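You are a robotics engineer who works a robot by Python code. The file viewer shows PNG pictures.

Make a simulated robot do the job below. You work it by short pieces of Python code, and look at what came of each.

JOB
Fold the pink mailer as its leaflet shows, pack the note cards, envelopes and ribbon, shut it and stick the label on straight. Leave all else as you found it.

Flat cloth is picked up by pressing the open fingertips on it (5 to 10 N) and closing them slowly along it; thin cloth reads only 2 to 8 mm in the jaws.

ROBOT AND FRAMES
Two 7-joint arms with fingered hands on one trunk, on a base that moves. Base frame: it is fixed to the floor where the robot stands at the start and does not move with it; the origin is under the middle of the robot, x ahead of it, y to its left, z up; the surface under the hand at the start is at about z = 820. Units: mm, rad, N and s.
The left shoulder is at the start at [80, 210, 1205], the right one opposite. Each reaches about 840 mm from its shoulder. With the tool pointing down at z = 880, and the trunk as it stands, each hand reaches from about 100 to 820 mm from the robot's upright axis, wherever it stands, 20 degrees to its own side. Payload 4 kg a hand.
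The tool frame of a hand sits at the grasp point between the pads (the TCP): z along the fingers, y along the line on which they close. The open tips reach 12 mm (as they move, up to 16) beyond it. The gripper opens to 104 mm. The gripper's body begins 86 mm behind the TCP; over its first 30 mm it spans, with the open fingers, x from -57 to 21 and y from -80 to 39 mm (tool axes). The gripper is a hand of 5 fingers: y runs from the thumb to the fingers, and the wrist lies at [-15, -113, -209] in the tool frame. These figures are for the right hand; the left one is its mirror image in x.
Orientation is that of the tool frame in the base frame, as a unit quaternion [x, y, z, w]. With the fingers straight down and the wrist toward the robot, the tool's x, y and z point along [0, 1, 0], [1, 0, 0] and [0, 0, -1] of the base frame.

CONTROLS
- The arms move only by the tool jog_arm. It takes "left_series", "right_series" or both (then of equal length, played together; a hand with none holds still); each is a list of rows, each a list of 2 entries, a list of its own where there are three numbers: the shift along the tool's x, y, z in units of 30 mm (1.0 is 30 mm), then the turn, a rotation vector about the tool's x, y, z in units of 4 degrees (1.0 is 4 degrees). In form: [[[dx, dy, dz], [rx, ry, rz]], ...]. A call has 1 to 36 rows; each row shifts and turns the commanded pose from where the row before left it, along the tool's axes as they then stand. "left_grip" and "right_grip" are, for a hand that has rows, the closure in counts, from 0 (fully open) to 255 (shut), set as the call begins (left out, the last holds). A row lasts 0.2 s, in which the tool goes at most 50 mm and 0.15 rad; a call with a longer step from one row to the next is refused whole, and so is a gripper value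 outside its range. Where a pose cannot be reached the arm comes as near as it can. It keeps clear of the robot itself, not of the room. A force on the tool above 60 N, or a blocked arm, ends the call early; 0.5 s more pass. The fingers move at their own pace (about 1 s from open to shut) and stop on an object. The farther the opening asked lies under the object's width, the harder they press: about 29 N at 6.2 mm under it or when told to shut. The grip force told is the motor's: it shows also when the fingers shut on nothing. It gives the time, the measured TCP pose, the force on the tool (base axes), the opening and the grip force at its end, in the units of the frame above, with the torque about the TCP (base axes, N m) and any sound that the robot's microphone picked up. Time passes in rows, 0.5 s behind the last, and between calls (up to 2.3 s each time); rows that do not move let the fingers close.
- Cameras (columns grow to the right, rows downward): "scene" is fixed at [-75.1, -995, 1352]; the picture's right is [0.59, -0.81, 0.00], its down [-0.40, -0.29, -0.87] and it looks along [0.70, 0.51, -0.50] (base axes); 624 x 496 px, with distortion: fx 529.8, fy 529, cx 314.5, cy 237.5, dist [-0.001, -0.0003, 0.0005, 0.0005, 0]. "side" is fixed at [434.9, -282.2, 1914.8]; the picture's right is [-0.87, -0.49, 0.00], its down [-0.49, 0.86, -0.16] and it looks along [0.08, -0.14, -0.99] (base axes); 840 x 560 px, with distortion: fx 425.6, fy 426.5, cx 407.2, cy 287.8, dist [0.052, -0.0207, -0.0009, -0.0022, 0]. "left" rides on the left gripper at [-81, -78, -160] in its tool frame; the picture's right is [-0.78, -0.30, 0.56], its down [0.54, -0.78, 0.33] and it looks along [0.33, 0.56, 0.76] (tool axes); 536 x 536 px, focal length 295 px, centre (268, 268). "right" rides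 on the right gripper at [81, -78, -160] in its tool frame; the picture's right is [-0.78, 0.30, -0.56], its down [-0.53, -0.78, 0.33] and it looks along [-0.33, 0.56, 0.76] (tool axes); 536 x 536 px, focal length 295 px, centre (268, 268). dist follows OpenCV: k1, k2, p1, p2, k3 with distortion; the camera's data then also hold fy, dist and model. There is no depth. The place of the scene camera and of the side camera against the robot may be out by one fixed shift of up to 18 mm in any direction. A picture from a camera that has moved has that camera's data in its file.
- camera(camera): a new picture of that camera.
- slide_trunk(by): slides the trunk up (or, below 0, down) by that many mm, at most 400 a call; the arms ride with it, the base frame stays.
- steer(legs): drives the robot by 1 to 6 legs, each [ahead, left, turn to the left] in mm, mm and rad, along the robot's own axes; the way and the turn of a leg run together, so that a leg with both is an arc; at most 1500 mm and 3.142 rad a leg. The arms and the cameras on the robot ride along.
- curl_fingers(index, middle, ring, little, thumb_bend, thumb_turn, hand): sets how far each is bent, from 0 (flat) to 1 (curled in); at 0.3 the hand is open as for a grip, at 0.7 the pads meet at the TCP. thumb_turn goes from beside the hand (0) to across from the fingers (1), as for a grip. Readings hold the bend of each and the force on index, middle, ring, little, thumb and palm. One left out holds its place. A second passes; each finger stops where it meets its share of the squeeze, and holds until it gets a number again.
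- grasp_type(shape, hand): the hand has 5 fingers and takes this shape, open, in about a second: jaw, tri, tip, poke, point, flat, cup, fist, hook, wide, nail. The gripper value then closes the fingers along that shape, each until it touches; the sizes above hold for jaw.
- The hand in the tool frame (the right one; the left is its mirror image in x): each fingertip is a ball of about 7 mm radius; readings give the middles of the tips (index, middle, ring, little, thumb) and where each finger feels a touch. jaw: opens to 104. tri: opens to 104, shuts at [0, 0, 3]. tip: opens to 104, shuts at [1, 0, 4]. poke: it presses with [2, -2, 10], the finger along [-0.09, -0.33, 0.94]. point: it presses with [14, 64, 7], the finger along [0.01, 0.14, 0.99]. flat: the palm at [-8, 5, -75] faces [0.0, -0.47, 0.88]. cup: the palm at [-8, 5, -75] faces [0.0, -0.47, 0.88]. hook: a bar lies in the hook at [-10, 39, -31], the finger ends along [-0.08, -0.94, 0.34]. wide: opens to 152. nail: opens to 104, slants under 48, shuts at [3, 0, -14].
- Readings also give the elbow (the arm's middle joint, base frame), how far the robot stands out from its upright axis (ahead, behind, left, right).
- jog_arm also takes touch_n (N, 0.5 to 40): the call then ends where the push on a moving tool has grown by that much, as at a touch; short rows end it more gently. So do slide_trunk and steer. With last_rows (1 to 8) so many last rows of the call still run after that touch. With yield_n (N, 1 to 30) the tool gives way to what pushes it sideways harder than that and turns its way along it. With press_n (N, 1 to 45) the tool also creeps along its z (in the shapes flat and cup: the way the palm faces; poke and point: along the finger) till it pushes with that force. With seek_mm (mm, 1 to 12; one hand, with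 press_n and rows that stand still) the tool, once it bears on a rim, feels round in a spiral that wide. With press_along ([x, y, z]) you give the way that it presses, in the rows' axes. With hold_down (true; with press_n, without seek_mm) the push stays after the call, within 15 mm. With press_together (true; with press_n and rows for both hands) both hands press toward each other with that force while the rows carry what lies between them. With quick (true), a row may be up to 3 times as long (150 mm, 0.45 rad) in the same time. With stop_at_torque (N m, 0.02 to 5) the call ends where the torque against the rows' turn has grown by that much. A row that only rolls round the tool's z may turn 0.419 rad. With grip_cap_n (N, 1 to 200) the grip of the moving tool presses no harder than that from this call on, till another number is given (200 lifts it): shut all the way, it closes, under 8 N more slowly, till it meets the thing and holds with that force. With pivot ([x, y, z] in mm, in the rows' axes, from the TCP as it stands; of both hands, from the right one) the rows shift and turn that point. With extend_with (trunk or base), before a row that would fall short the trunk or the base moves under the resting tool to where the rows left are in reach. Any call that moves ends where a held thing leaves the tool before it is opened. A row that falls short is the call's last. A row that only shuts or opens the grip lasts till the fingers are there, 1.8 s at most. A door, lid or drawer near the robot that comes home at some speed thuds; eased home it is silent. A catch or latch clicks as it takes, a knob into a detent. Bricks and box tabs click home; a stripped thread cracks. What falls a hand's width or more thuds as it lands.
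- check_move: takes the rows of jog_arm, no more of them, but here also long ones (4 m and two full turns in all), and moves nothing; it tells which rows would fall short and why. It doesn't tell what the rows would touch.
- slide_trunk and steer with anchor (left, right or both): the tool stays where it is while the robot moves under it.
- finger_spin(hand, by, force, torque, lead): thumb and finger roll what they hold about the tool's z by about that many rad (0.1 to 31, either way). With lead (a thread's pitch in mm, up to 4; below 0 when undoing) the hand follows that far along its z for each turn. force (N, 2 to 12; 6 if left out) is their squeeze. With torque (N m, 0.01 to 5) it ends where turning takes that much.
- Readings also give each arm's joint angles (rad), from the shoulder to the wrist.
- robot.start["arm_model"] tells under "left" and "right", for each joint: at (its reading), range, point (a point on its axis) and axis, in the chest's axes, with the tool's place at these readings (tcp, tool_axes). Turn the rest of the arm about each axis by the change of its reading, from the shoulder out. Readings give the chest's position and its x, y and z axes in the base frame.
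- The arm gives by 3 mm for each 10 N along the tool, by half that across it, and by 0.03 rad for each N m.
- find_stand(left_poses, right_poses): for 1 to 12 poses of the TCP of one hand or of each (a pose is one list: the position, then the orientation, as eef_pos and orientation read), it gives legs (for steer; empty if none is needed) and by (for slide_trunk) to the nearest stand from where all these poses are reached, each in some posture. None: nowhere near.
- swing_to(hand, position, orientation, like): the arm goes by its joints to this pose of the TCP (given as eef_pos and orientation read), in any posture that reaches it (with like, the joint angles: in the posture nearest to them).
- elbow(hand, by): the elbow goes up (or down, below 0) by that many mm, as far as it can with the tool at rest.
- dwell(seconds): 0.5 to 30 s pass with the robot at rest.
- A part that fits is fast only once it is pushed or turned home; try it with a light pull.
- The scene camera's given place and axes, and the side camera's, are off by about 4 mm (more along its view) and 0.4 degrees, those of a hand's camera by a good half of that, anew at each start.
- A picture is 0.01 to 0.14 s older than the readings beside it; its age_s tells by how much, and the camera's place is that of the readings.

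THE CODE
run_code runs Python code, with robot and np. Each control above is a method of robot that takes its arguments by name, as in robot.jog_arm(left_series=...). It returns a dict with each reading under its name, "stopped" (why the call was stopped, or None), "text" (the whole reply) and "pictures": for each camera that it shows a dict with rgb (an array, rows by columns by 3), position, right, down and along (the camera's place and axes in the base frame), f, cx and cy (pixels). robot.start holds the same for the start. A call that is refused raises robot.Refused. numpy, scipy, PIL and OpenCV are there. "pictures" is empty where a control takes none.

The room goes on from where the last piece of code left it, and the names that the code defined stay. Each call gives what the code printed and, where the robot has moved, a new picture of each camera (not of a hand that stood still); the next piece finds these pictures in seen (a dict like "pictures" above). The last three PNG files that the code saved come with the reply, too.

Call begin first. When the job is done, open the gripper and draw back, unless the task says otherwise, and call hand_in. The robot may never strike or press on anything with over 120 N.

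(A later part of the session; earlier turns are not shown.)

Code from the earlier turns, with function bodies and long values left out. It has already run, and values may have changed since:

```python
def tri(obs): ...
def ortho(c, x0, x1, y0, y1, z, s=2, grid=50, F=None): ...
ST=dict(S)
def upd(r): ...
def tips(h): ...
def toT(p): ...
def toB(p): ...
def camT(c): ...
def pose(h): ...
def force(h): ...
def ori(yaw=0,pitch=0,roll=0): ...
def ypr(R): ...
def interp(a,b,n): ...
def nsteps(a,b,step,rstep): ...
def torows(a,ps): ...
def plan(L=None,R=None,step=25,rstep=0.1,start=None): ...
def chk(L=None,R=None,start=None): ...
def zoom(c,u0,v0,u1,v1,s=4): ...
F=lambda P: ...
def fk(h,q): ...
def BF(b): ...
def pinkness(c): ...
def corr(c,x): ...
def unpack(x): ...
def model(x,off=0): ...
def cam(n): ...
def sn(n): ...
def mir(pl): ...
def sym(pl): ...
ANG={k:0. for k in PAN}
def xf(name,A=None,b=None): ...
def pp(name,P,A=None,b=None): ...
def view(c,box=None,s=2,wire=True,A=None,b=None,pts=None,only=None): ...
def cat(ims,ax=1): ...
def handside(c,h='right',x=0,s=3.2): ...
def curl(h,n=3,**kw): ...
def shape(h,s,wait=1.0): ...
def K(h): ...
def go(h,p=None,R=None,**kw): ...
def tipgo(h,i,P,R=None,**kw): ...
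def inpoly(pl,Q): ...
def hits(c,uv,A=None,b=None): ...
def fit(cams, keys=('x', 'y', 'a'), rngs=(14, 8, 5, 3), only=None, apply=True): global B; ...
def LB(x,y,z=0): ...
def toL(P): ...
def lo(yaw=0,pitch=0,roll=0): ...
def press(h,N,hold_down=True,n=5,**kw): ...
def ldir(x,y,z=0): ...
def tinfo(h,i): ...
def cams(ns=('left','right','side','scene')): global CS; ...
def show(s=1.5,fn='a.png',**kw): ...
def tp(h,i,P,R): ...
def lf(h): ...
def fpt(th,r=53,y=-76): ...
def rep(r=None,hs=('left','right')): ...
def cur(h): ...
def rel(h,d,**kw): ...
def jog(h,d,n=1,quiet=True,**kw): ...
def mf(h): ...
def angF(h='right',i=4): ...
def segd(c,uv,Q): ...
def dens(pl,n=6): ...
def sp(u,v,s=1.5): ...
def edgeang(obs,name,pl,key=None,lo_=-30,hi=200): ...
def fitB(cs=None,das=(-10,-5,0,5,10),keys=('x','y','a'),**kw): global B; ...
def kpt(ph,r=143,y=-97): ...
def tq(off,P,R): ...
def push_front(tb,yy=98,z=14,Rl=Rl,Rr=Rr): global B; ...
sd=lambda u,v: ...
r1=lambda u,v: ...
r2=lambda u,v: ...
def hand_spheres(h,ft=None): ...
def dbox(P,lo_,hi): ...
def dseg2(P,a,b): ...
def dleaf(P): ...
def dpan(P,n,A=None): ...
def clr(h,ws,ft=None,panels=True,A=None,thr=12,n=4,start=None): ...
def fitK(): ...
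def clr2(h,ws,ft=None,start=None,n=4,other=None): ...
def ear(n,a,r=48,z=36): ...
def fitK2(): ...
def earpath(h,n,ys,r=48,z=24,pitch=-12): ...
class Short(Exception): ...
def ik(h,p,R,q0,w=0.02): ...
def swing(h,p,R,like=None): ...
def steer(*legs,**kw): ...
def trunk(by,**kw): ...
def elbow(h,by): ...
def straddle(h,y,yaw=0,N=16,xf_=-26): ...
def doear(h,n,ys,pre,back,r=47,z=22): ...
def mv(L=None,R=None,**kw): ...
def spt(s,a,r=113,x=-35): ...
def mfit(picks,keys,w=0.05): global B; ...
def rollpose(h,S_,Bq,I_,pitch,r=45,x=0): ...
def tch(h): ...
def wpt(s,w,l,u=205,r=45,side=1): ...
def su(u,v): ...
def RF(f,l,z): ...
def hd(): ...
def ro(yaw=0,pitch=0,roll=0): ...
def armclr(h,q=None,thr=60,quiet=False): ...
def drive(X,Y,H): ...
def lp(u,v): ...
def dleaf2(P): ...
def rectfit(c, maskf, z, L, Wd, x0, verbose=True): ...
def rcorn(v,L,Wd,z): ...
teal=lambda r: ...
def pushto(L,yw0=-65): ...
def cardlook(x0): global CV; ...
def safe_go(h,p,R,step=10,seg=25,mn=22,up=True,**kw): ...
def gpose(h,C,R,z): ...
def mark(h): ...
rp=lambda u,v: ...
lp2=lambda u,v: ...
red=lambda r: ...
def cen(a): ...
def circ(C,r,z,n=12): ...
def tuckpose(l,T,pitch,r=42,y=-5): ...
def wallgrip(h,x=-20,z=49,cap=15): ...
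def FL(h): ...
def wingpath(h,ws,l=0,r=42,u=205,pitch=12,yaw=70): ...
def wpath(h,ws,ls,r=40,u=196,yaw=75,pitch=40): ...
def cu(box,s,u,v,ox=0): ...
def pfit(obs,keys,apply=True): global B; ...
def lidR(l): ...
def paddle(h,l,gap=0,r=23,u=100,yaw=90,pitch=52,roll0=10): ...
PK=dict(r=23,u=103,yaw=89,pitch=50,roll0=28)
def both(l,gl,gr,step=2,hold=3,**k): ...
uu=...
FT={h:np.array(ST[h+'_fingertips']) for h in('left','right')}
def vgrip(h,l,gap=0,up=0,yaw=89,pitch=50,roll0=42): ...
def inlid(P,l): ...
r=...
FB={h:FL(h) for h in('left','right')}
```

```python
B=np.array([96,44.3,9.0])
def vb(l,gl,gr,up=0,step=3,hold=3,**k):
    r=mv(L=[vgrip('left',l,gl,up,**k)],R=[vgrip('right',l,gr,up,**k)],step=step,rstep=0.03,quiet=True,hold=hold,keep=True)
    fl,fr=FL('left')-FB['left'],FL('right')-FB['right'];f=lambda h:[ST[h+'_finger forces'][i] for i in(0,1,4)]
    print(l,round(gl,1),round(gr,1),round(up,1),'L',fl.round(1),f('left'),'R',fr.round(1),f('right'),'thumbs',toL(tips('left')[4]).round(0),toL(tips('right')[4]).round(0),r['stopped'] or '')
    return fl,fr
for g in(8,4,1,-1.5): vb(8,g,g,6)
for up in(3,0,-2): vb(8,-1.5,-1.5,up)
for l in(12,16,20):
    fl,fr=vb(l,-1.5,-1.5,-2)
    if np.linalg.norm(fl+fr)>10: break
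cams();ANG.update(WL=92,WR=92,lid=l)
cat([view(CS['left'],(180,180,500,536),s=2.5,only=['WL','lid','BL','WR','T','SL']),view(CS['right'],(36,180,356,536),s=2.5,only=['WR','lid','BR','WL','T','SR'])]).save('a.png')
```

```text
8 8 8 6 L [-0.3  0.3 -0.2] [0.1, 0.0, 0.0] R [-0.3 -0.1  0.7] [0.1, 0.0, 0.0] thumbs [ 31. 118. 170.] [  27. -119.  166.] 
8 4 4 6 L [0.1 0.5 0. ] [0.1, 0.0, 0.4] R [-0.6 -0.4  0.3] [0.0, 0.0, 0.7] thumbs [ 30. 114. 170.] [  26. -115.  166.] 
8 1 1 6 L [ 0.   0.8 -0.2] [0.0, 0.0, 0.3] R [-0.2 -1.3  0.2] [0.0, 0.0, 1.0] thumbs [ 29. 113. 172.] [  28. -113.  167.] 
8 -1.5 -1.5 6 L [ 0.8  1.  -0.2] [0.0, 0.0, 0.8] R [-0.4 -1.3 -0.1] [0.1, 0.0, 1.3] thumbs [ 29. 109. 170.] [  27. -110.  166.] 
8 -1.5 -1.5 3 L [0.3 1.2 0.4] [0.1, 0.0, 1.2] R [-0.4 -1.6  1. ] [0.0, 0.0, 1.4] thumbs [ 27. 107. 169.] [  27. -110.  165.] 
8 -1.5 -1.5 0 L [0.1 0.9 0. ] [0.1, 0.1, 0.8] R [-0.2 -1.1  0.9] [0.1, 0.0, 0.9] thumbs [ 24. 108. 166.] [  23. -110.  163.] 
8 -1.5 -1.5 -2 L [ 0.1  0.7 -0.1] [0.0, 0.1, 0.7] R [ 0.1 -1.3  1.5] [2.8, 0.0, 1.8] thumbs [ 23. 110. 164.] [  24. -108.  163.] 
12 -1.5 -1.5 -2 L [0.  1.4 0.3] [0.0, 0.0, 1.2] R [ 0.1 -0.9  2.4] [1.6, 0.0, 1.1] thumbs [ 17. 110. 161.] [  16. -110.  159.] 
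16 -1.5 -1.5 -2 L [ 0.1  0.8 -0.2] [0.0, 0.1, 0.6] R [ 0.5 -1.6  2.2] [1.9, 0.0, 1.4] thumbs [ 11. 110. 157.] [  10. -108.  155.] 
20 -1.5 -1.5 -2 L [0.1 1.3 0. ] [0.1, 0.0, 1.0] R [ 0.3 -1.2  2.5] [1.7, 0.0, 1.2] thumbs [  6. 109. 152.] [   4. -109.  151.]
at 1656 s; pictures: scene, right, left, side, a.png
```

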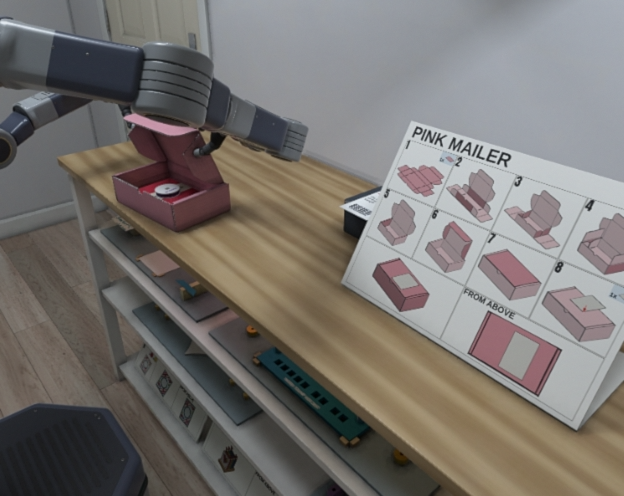

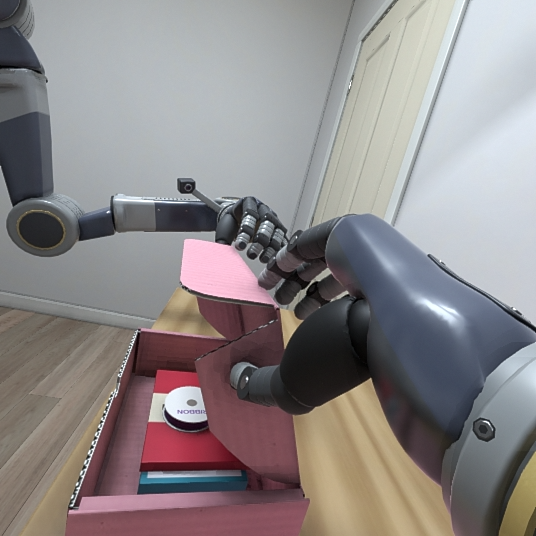

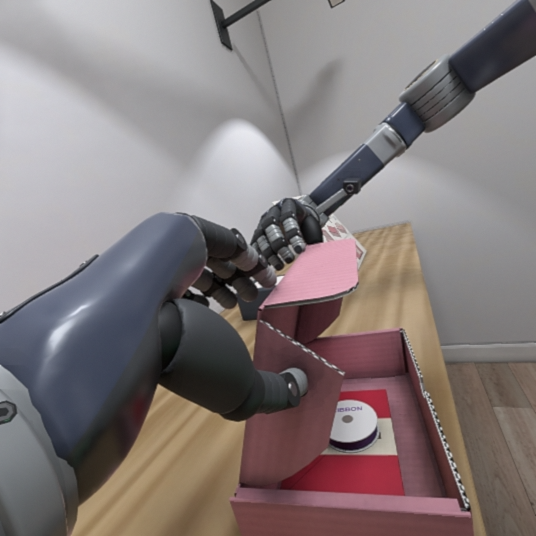

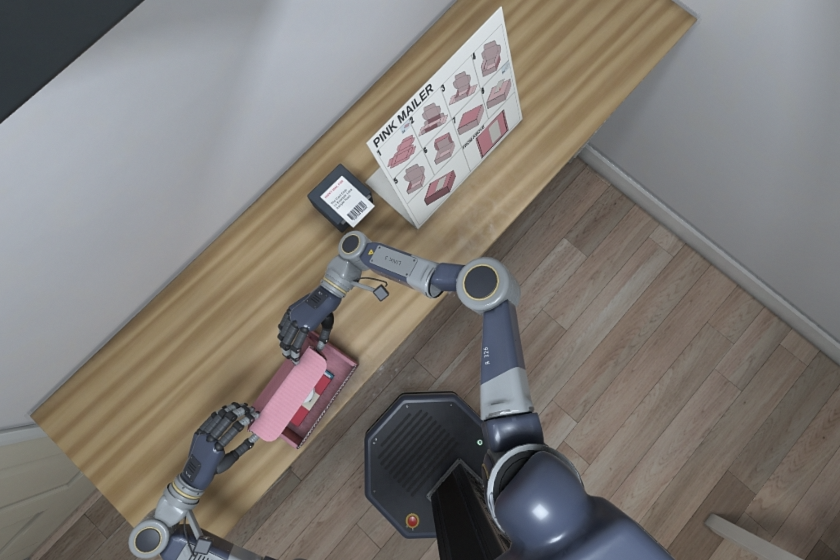

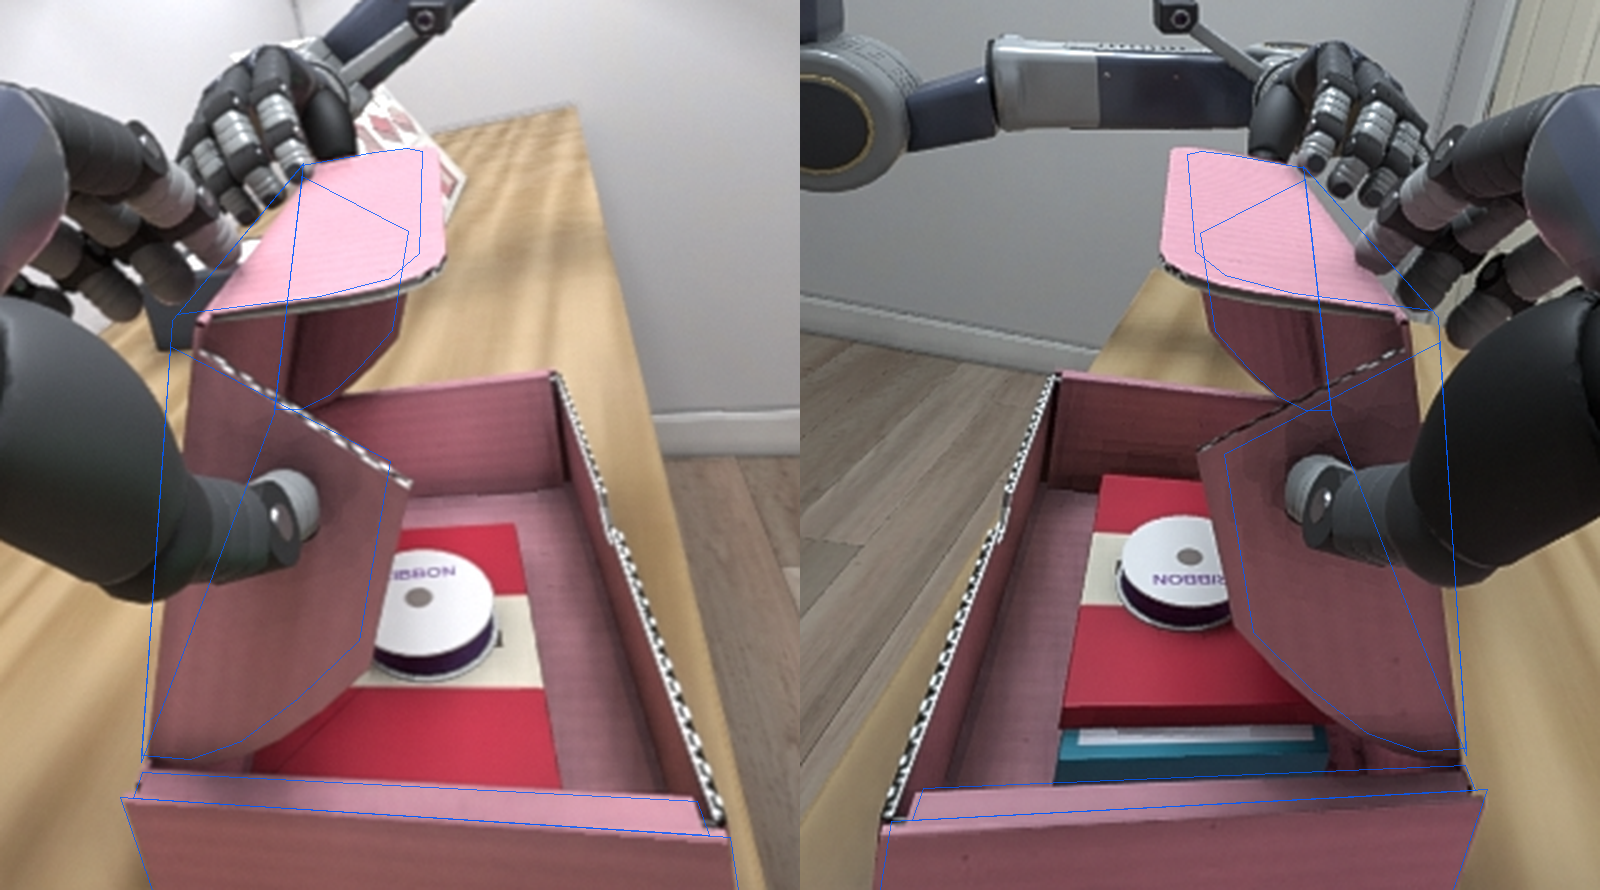

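```python
vb(20,-3,-2.5,-2)
for l in(23,26,29,32,36,40,44):
    fl,fr=vb(l,-3,-2.5,-2)
    if np.linalg.norm(fl+fr)>8: break
cams();ANG.update(WL=92,WR=92,lid=l+2)
cat([view(CS['left'],(180,180,500,536),s=2.5,only=['WL','lid','BL','WR','T','SL']),view(CS['right'],(36,180,356,536),s=2.5,only=['WR','lid','BR','WL','T','SR'])]).save('a.png')
```

```text
20 -3 -2.5 -2 L [ 0.8  1.3 -0.5] [0.0, 0.0, 0.8] R [ 0.  -1.7  2.7] [2.0, 0.0, 1.5] thumbs [  5. 108. 151.] [   4. -109.  151.] 
23 -3 -2.5 -2 L [0.5 1.5 0.3] [0.0, 0.0, 1.4] R [-0.3 -1.8  3.2] [2.4, 0.0, 1.3] thumbs [ -0. 108. 148.] [  -1. -109.  146.] 
26 -3 -2.5 -2 L [-0.4  1.3  0.1] [0.1, 0.0, 0.8] R [ 0.1 -2.2  3. ] [2.4, 0.0, 1.5] thumbs [ -4. 108. 145.] [  -5. -109.  144.] 
29 -3 -2.5 -2 L [0.5 1.6 0.1] [0.0, 0.1, 1.3] R [-0.5 -0.9  2.8] [2.3, 0.0, 1.1] thumbs [ -7. 107. 140.] [ -10. -109.  139.] 
32 -3 -2.5 -2 L [0.3 1.1 0.1] [0.1, 0.0, 1.4] R [-0.6 -1.9  3.1] [2.2, 0.1, 1.4] thumbs [-12. 107. 137.] [ -13. -107.  136.] 
36 -3 -2.5 -2 L [-0.   1.  -0.6] [0.0, 0.1, 0.9] R [-0.6 -1.5  3.1] [2.5, 0.0, 1.1] thumbs [-16. 105. 129.] [ -18. -108.  128.] 
40 -3 -2.5 -2 L [-0.2  1.8 -0.1] [0.0, 0.1, 1.5] R [-1.3 -1.9  3.1] [2.8, 0.1, 1.4] thumbs [-21. 107. 124.] [ -23. -108.  123.] 
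44 -3 -2.5 -2 L [-0.1  1.2  0.1] [0.1, 0.0, 1.3] R [-0.6 -1.5  3. ] [2.2, 0.0, 1.1] thumbs [-23. 107. 116.] [ -27. -108.  116.]
at 1667 s; pictures: scene, right, left, side, a.png
```

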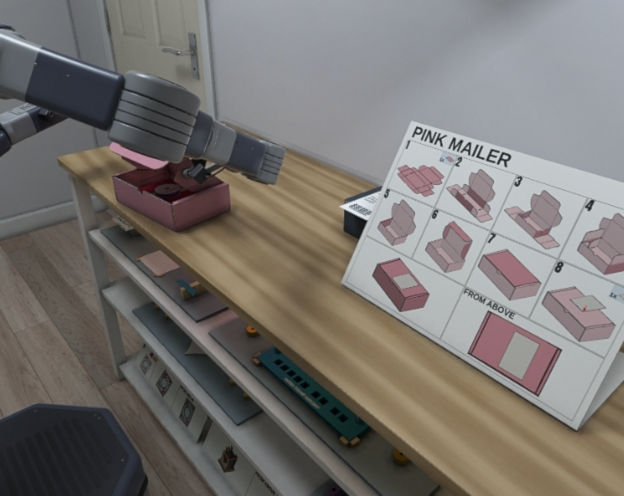

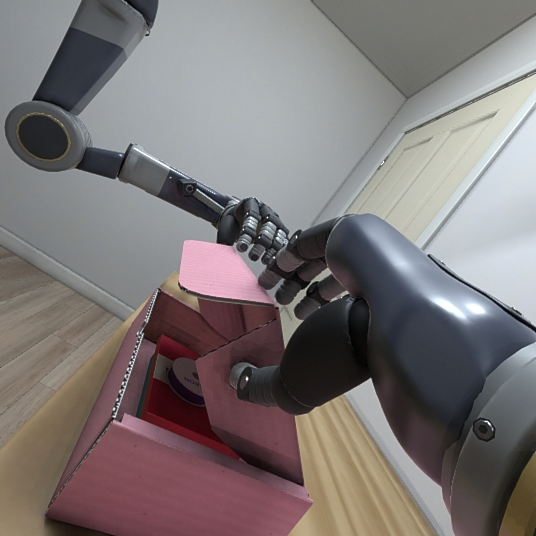

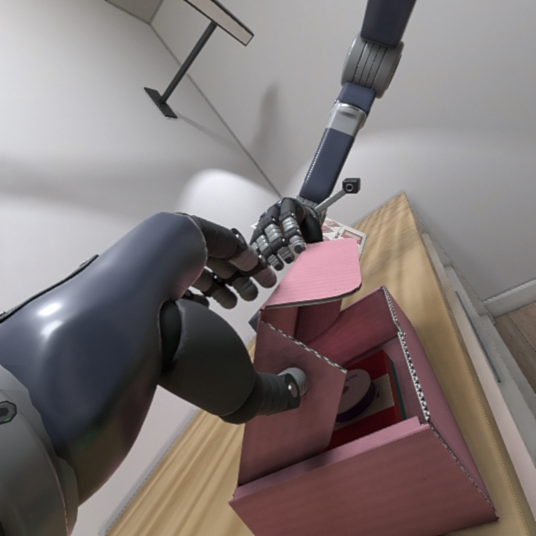

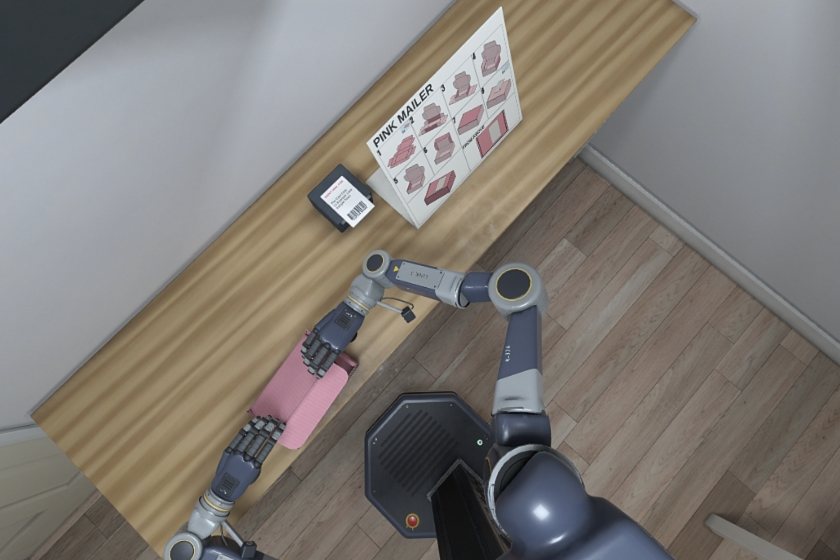

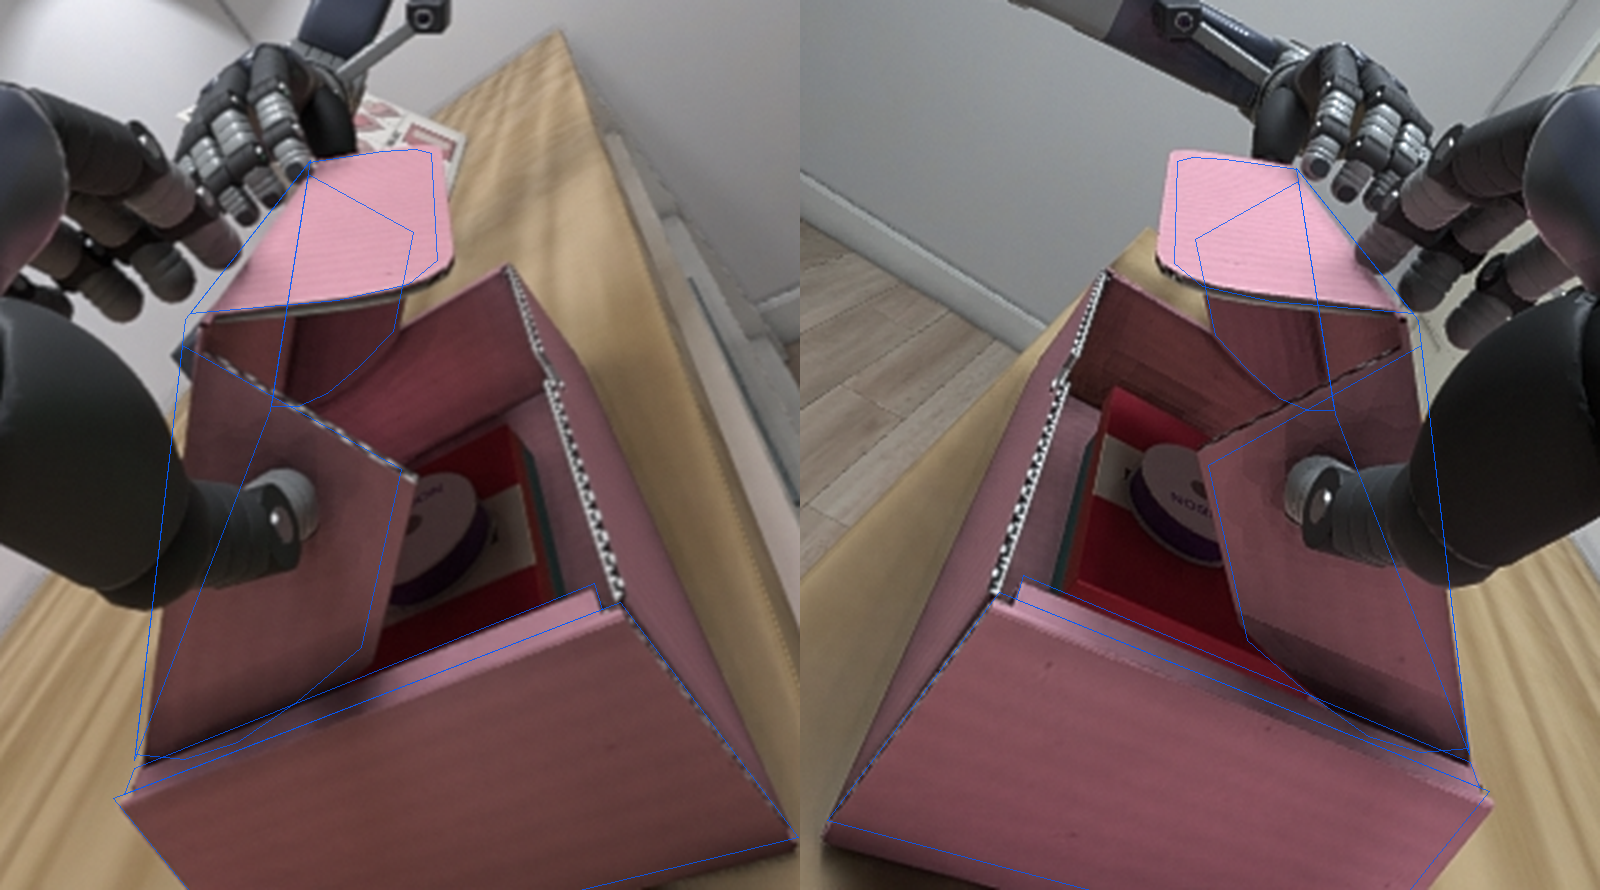

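```python
vb(47,-3,-2.5,-2);vb(50,-3,-2.5,-2)
vb(50,2,2,-2);vb(50,10,10,-2)
for l in(53,56,59,61):
    fl,fr=vb(l,10,10,-2)
    if np.linalg.norm(fl+fr)>8: break
for i in range(4):
    upd(robot.dwell(seconds=4));print((FL('right')-FB['right']).round(1),(FL('left')-FB['left']).round(1),ST['right_finger forces'][:2])
cams();ANG.update(WL=90,WR=90,lid=l+4)
fit([CS['left'],CS['right'],CS['side']],keys=('x','y','a','lid','T'),only=['SR','F','K','SL','T'],apply=False)
cat([view(CS['left'],(180,180,500,536),s=2.5,only=['WL','lid','BL','WR','T','SL']),view(CS['right'],(36,180,356,536),s=2.5,only=['WR','lid','BR','WL','T','SR'])]).save('a.png')
```

```text
47 -3 -2.5 -2 L [0.  0.9 0.1] [0.0, 0.0, 1.0] R [-0.9 -1.2  2.4] [2.1, 0.0, 1.1] thumbs [-27. 106. 111.] [ -30. -107.  110.] 
50 -3 -2.5 -2 L [0.5 1.6 0. ] [0.1, 0.0, 1.0] R [-1.8 -1.1  2.6] [2.2, 0.0, 1.6] thumbs [-29. 107. 105.] [ -32. -108.  105.] 
50 2 2 -2 L [ 0.1  0.5 -0.2] [0.0, 0.0, 0.1] R [-0.7  0.5  2.5] [2.1, 0.1, 0.6] thumbs [-28. 112. 105.] [ -31. -113.  103.] 
50 10 10 -2 L [-0.   0.4  0. ] [0.1, 0.0, 0.0] R [-0.1  0.1  1.2] [0.7, 0.1, 0.0] thumbs [-30. 121. 105.] [ -30. -123.  102.] 
53 10 10 -2 L [-0.2  0.  -0.1] [0.3, 0.0, 0.1] R [-0.5 -0.2  2.6] [2.1, 0.0, 0.0] thumbs [-32. 120. 100.] [ -31. -121.   99.] 
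56 10 10 -2 L [-0.1  0.4 -0.3] [0.0, 0.0, 0.0] R [-1.2  0.5  3.1] [1.7, 0.0, 0.1] thumbs [-32. 120.  94.] [ -33. -121.   92.] 
59 10 10 -2 L [0.  0.1 0. ] [0.0, 0.1, 0.0] R [-0.6 -0.7  2.5] [2.3, 0.1, 0.1] thumbs [-34. 119.  89.] [ -34. -119.   86.] 
61 10 10 -2 L [-0.   0.5  0.2] [0.3, 0.0, 0.0] R [-1.  -0.4  2. ] [2.0, 0.1, 0.0] thumbs [-33. 120.  85.] [ -35. -121.   83.] 
[-0.6 -0.3  1.8] [-0.1  0.1 -0.2] [1.3, 0.0]
[-0.1 -0.3  1.5] [ 0.   0.1 -0.2] [0.7, 0.1]
[-0.1 -0.3  1.3] [-0.1  0.1 -0.2] [0.7, 0.1]
[-0.1 -0.3  1.5] [ 0.   0.2 -0.2] [0.9, 0.1]
fit {'x': 95.4, 'y': 43.7, 'a': 8.8, 'lid': 65.2, 'T': 65.8} med 0.57 {'SR': 22, 'F': 33, 'K': 50, 'SL': 43, 'T': 133}
at 1694 s; pictures: scene, right, left, side, a.png
```

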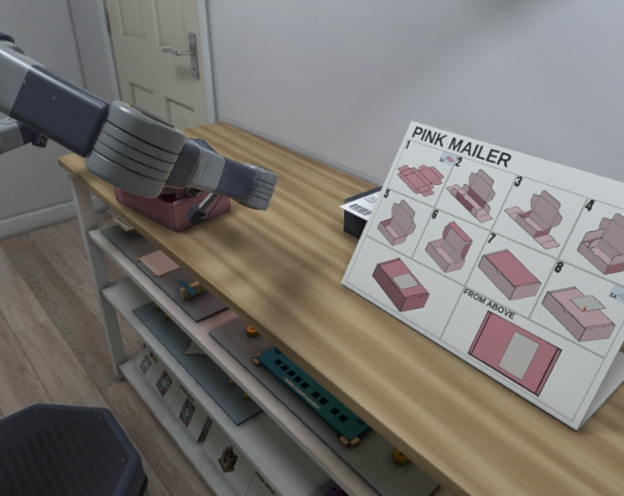

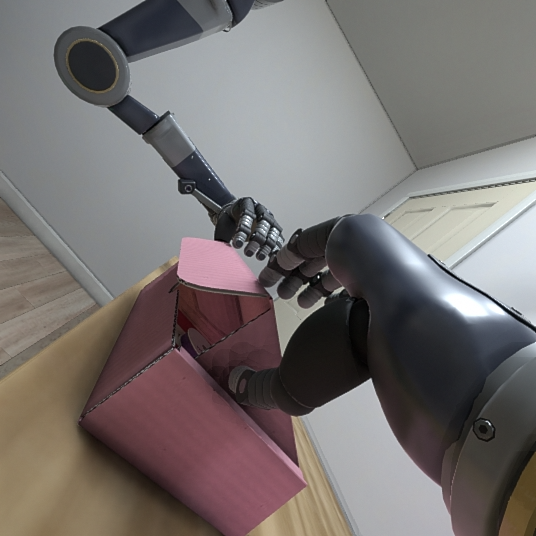

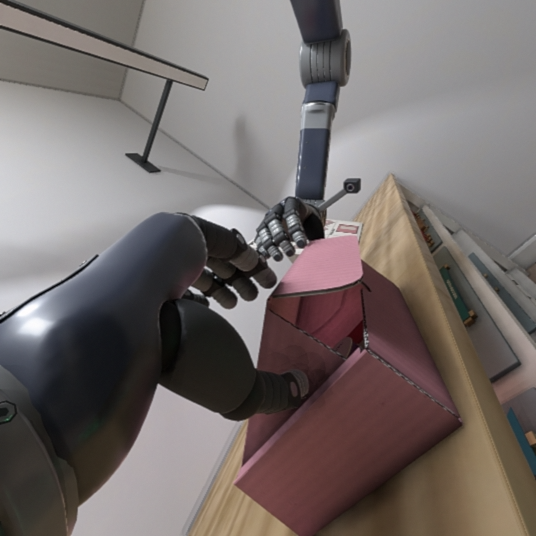

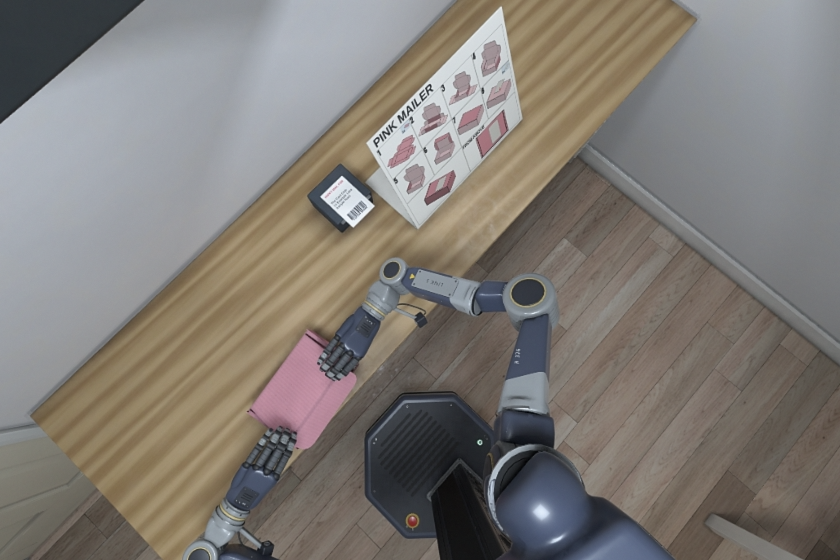

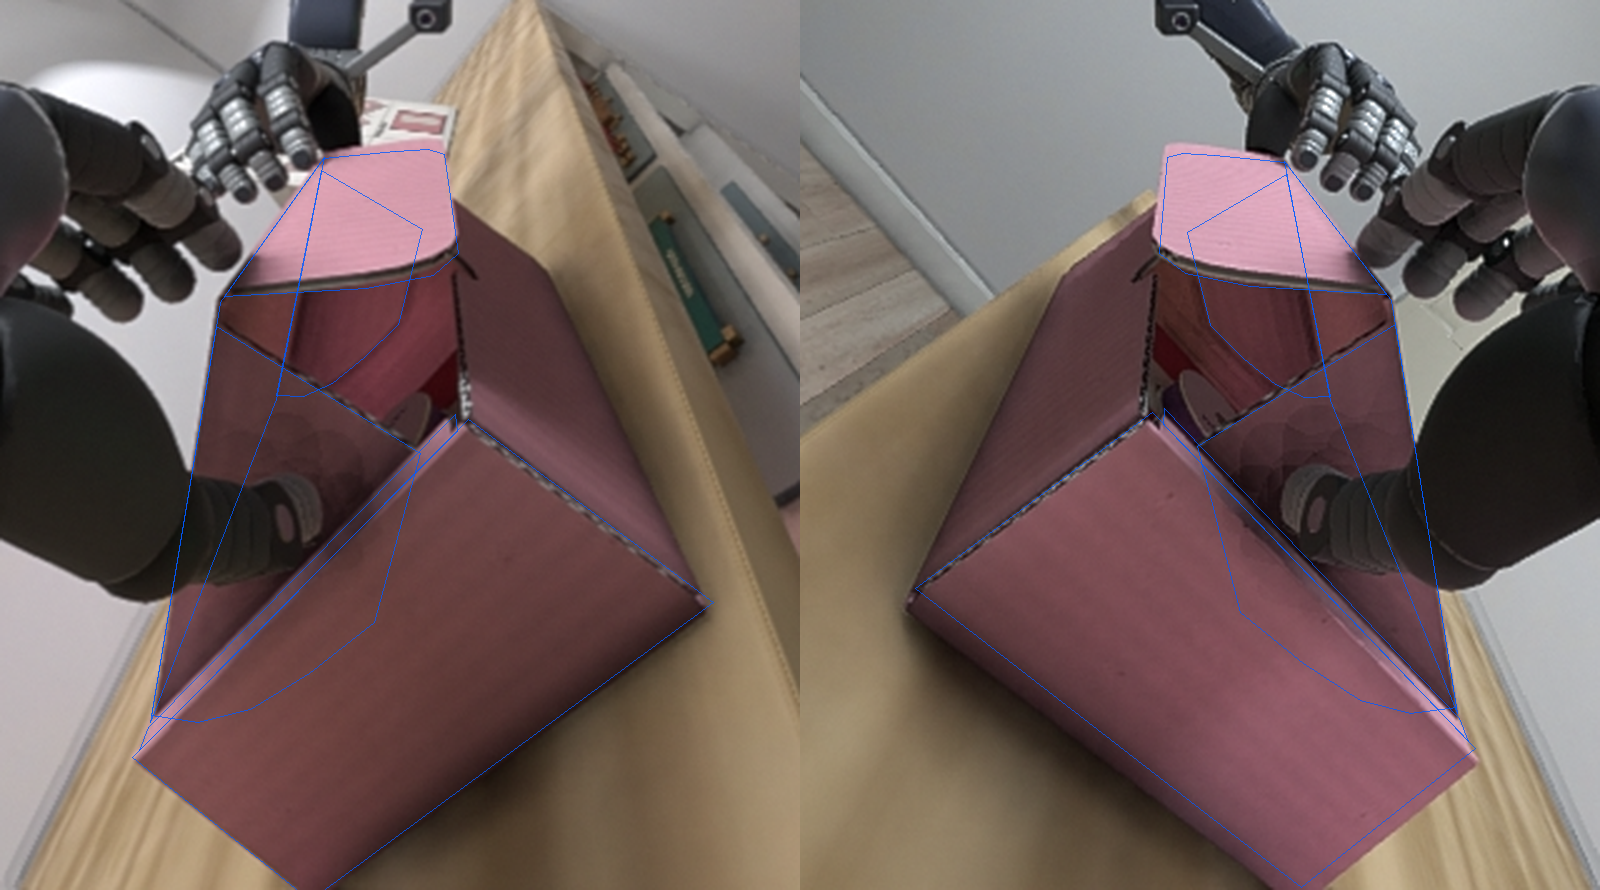

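```python
B=np.array([95.5,43.8,8.8]);ANG.update(T=66,lid=65)
for l,up in((58,2),(54,8),(48,16)): vb(l,14,14,up,step=4)
mv(L=[vgrip('left',45,75,30)],R=[vgrip('right',45,75,30)],step=8,quiet=True,hold=2)
for i in range(3):
    cams(('left','right','side'))
    fit([CS['left'],CS['right'],CS['side']],keys=('x','y','a','lid','T'),only=['SR','F','K','SL','T','lid'],rngs=(25,14,8,5,3) if i==0 else (8,5,3))
    if i<2: upd(robot.dwell(seconds=8))
show(1.5,'a.png')
```

```text
58 14 14 2 L [ 0.1 -0.1 -0.1] [0.1, 0.1, 0.0] R [-0.3 -0.5  0.4] [0.2, 0.1, 0.0] thumbs [-34. 124.  95.] [ -35. -125.   93.] 
54 14 14 8 L [-0.2 -0.2  0. ] [0.1, 0.0, 0.2] R [-0.2  0.1  0.5] [0.1, 0.0, 0.0] thumbs [-31. 123. 108.] [ -33. -125.  106.] 
48 14 14 16 L [-0.2  0.  -0.1] [0.0, 0.0, 0.1] R [ 0.  -0.5  0.3] [0.0, 0.0, 0.0] thumbs [-25. 124. 127.] [ -27. -126.  125.] 
fit {'x': 95.4, 'y': 43.8, 'a': 8.8, 'lid': 55.3, 'T': 66.4} med 1.0 {'SR': 41, 'F': 84, 'K': 106, 'SL': 38, 'T': 130, 'lid': 155}
fit {'x': 95.3, 'y': 43.7, 'a': 8.8, 'lid': 55.3, 'T': 66.6} med 0.96 {'SR': 44, 'F': 67, 'K': 105, 'SL': 37, 'T': 131, 'lid': 155}
fit {'x': 95.2, 'y': 43.7, 'a': 8.8, 'lid': 55.2, 'T': 66.6} med 1.07 {'SR': 41, 'F': 51, 'K': 105, 'SL': 38, 'T': 131, 'lid': 156}
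at 1718 s; pictures: scene, right, left, side, a.png
```

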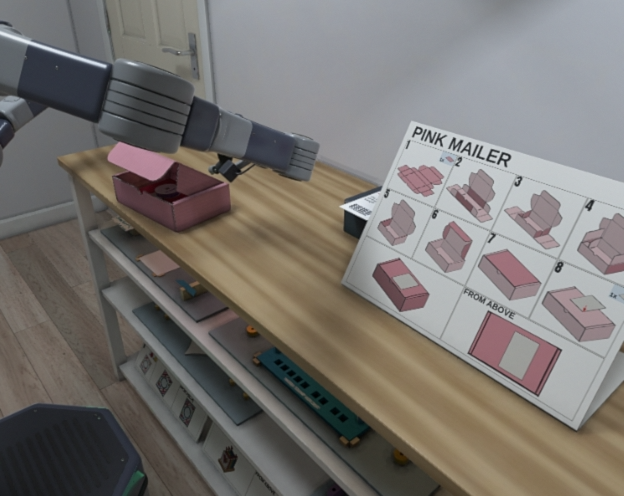

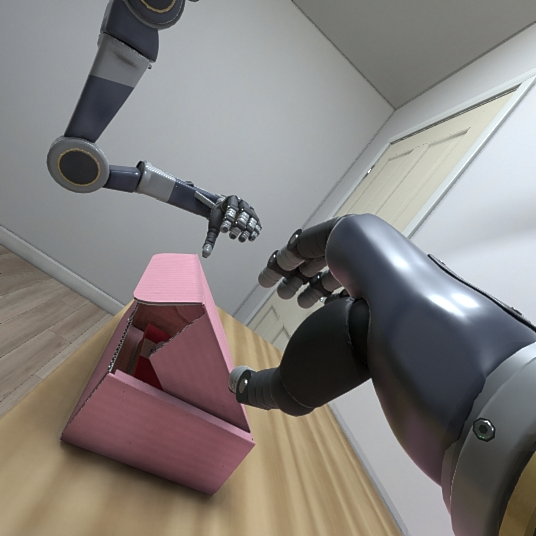

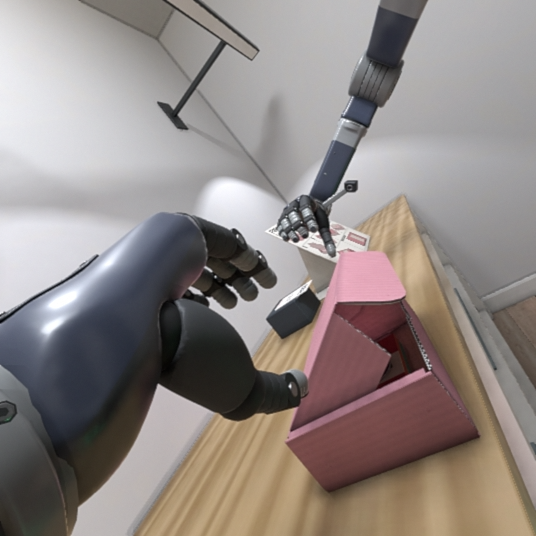

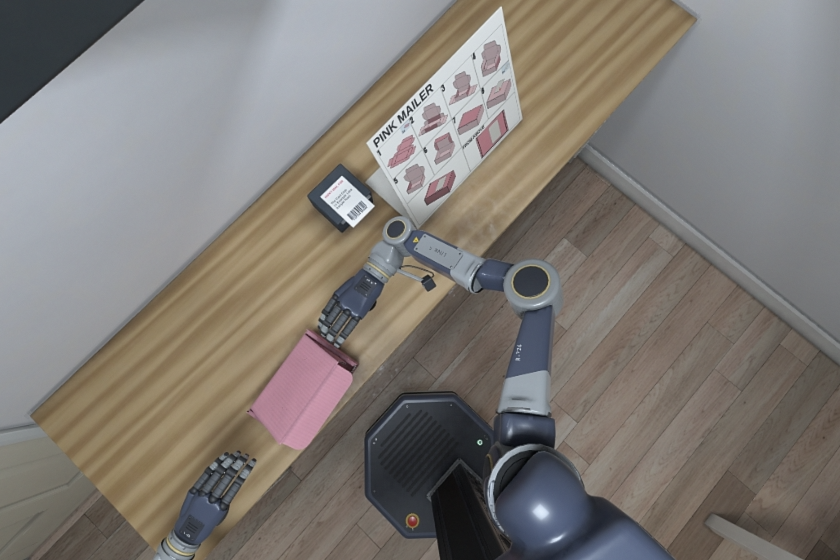

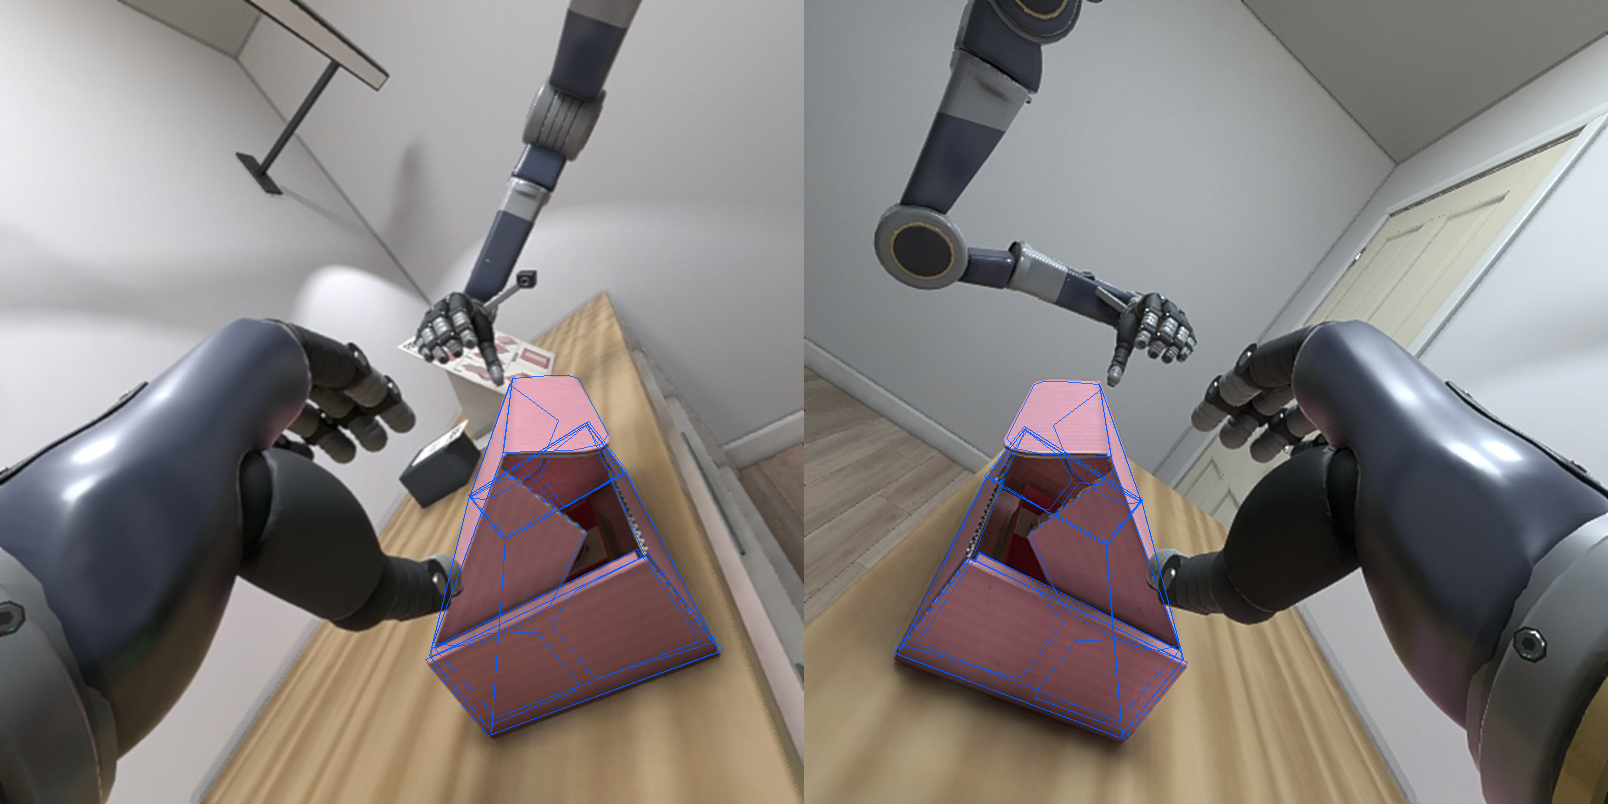

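```python
from scipy.optimize import brentq
mv(L=[cur('left')],R=[cur('right')],hold=7,left_grip=245,right_grip=150,quiet=True)
FT={h:np.array(ST[h+'_fingertips']) for h in('left','right')};print(FT['right'])
def tk(l,T,s=37,y=15,yaw=0,offT=0,offL=0):
    A={'lid':l,'T':T};th=pp('T',[275.8+s,y,-8.5-offT],A);ft=FT['right']
    def f(p):
        R_=lo(yaw,p);P=th+(ft[:2]-ft[4])@R_.T;return inlid(P,l)[:,2].max()+8.5+offL
    p=brentq(f,-40,75);R_=lo(yaw,p);return (th-R_@ft[4],R_),p
q=ST['right_joint angles']
wr=[(LB(-60,-170,190),lo(60,30)),(LB(-90,-70,200),lo(30,15)),(LB(-85,10,185),lo(5,5))]
for w in wr:
    q,e=ik('right',*w,q);print(q.round(2),round(e,2),armclr('right',q,quiet=True,thr=70))
for l,T in((55,66),(63,70),(64,85),(64,104),(68,104),(72,103)):
    w,p=tk(l,T);q,e=ik('right',*w,q);print(l,T,round(p),toL(w[0]).round(0),inlid(w[0]+w[1]@FT['right'][1],l).round(0),q.round(2),round(e,2),end='');clr('right',w,A={'lid':l,'T':T},thr=12)
clr('right',wr,start=cur('right'),thr=25)
wl=[(LB(60,190,150),lo(-88,30)),(LB(112,120,110),lo(-90,22)),(LB(108,15,85),lo(-90,20)),(LB(104,15,45),lo(-90,20)),(LB(88,15,45),lo(-90,20))]
q=ST['left_joint angles']
for w in wl:
    q,e=ik('left',*w,q);print(q.round(2),round(e,2),armclr('left',q,quiet=True,thr=70))
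clr('left',wl[:4],start=cur('left'),thr=25);clr('left',wl[4],thr=15)
chk(R=wr+[tk(55,66)[0],tk(64,104)[0],tk(72,103)[0]]);chk(L=wl)
```

```text
[[  6.2  27.5   3.8]
 [-10.8  27.4   3.3]
 [-27.9  29.7   0.6]
 [-42.2  30.  -12. ]
 [  0.1 -29.6   3.6]]
[ 1.3   1.68 -2.09  1.77  0.01  0.7   1.22] 0.0 {}
[ 0.99  1.88 -2.01  2.36  0.34 -0.55  1.51] 0.0 {}
[ 0.28  1.83 -1.9   2.2   0.83 -1.31  1.9 ] 0.0 {}
55 66 8 [-50.  15. 141.] [122.   4.  -9.] [ 0.19  1.69 -2.04  2.06  0.65 -1.34  2.01] 0.0  clr right {'lid': (0.0, 'f0', 0), 'T': (-0.0, 'th', 0)}
63 70 18 [-59.  15. 122.] [121.   4.  -9.] [ 0.1   1.57 -2.2   2.09  0.34 -1.53  2.21] 0.0  clr right {'lid': (-0.0, 'f0', 0), 'T': (-0.0, 'th', 0)}
64 85 26 [-55.  15. 115.] [117.   4.  -9.] [ 0.04  1.49 -2.3   2.06  0.18 -1.65  2.3 ] 0.0  clr right {'lid': (0.0, 'f0', 0), 'T': (0.0, 'th', 0)}
64 104 29 [-46.  15. 109.] [107.   4.  -9.] [ 0.02  1.47 -2.34  2.02  0.12 -1.67  2.33] 0.0  clr right {'lid': (0.0, 'f0', 0), 'T': (-0.0, 'th', 0)}
68 104 33 [-49.  15. 101.] [107.   4.  -9.] [-0.02  1.41 -2.4   1.99  0.03 -1.75  2.38] 0.0  clr right {'F': (8.0, 'th', 0), 'lid': (0.0, 'f0', 0), 'T': (-0.0, 'th', 0)}
72 103 37 [-52.  15.  93.] [108.   4.  -9.] [-0.06  1.35 -2.46  1.94 -0.04 -1.83  2.42] 0.0  clr right {'F': (-1.7, 'th', 0), 'lid': (0.0, 'f0', 0), 'T': (0.0, 'th', 0)}
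  clr right {}
[ 0.58  0.6  -0.2   1.3   1.35 -1.86 -1.34] 0.0 {}
[ 0.39  0.73 -0.3   1.06  1.23 -1.64 -1.39] 0.0 {}
[ 0.17  0.72 -0.35  1.02  1.18 -1.41 -1.3 ] 0.0 {}
[ 0.17  0.68 -0.35  0.95  1.19 -1.36 -1.4 ] 0.0 {'lid': (67, 'j7'), 'WL': (67, 'j7'), 'SL': (65, 'j7')}
[ 0.18  0.62 -0.35  1.03  1.17 -1.37 -1.37] 0.0 {'lid': (58, 'j7'), 'WL': (58, 'j7'), 'SL': (59, 'j7')}
  clr left {'K': (15.5, 'f0', 3), 'lid': (16.1, 'f0', 3)}
  clr left {'K': (-0.5, 'f0', 0), 'lid': (1.6, 'f0', 0)}
right hand would fall short: row 3, 4, 5, 6 (row 3: joint 5, 7 at its end (1 is at the shoulder); short by 63.0 mm and 0.349 rad; another posture of the arm reaches the last pose; with extend_with the robot looks for a place from which the rows are in reach)
right fingertips at the last pose, as now bent (base frame): [[584.0, -80.0, 925.0], [583.0, -97.0, 925.0], [580.0, -114.0, 928.0], [573.0, -127.0, 940.0], [538.0, -83.0, 891.0]]
every row is in reach
left fingertips at the last pose, as now bent (base frame): [[689.0, -107.0, 865.0], [706.0, -108.0, 864.0], [722.0, -109.0, 868.0], [738.0, -107.0, 880.0], [696.0, -90.0, 859.0]]
at 1721 s; pictures: scene, right, left, side
```

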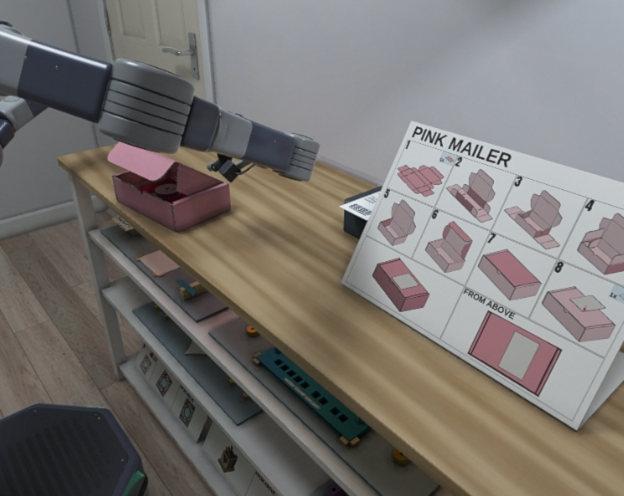

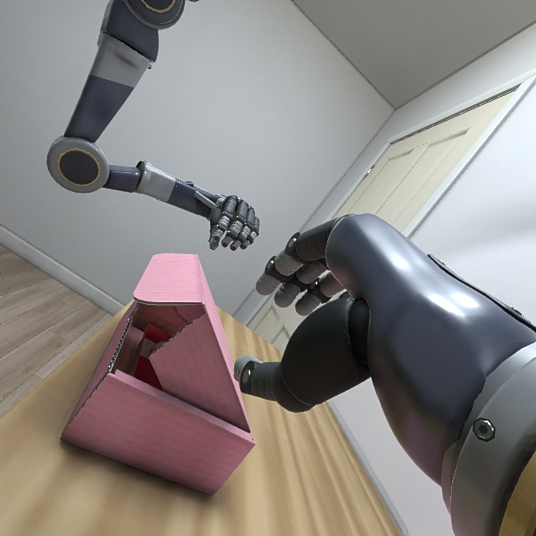

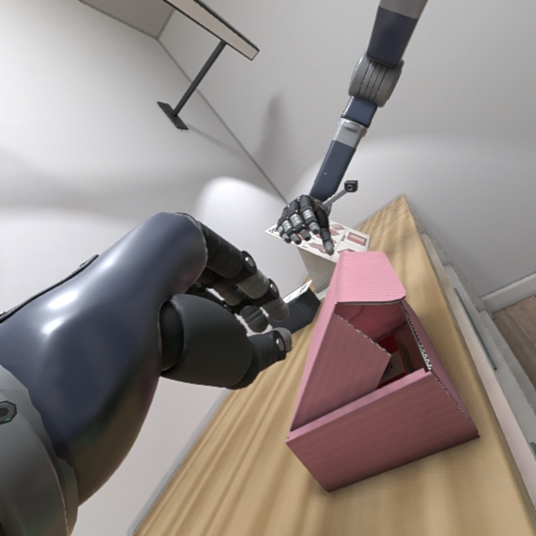

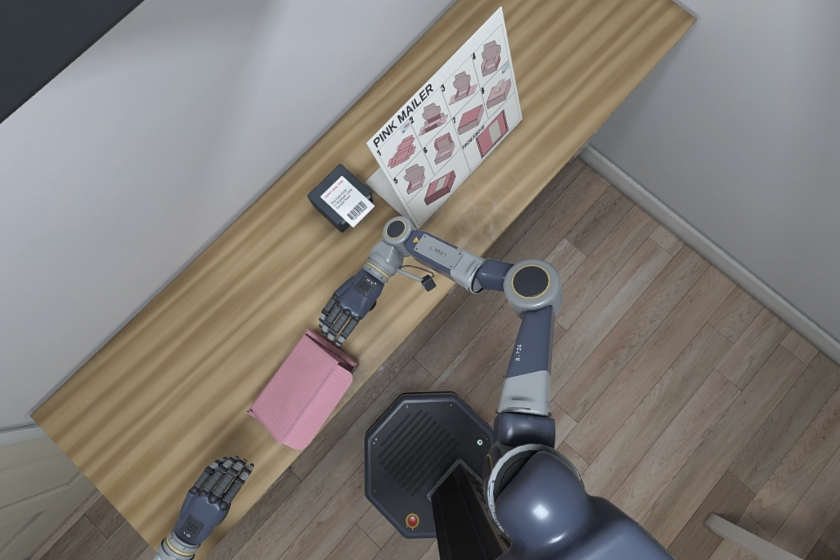

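```python
end=[tk(55,66)[0],tk(64,104)[0],tk(70,103)[0]]
V={'a':[(LB(-60,-170,170),lo(55,25)),(LB(-85,-60,185),lo(25,18)),(LB(-80,10,180),lo(5,12))],
'b':[(LB(-80,-170,140),lo(55,25)),(LB(-140,-90,140),lo(25,14)),(LB(-140,0,165),lo(8,10)),(LB(-80,12,180),lo(2,8))],
'c':[(LB(-30,-170,180),lo(55,20)),(LB(-30,-150,190),lo(15,15)),(LB(-80,10,185),lo(2,10))],
'd':[(LB(-60,-170,170),lo(55,35)),(LB(-60,-120,185),lo(15,35)),(LB(-80,10,185),lo(2,12))]}
for k,w in V.items():
    print(k,end='');clr('right',w,start=cur('right'),thr=25)
    rows,_=plan(None,w+end,400,1.0,None);print(robot.check_move(right_series=rows['right'])['text'].split('\n')[0][:160])
```

```text
a  clr right {}
every row is in reach
b  clr right {'T': (21.0, 'f0', 1)}
every row is in reach
c  clr right {}
right hand would fall short: row 3, 4, 5, 6 (row 3: joint 5, 7 at its end (1 is at the shoulder); short by 136.0 mm and 0.192 rad; another posture of the arm re
d  clr right {}
every row is in reach
at 1721 s; pictures: scene, side
```

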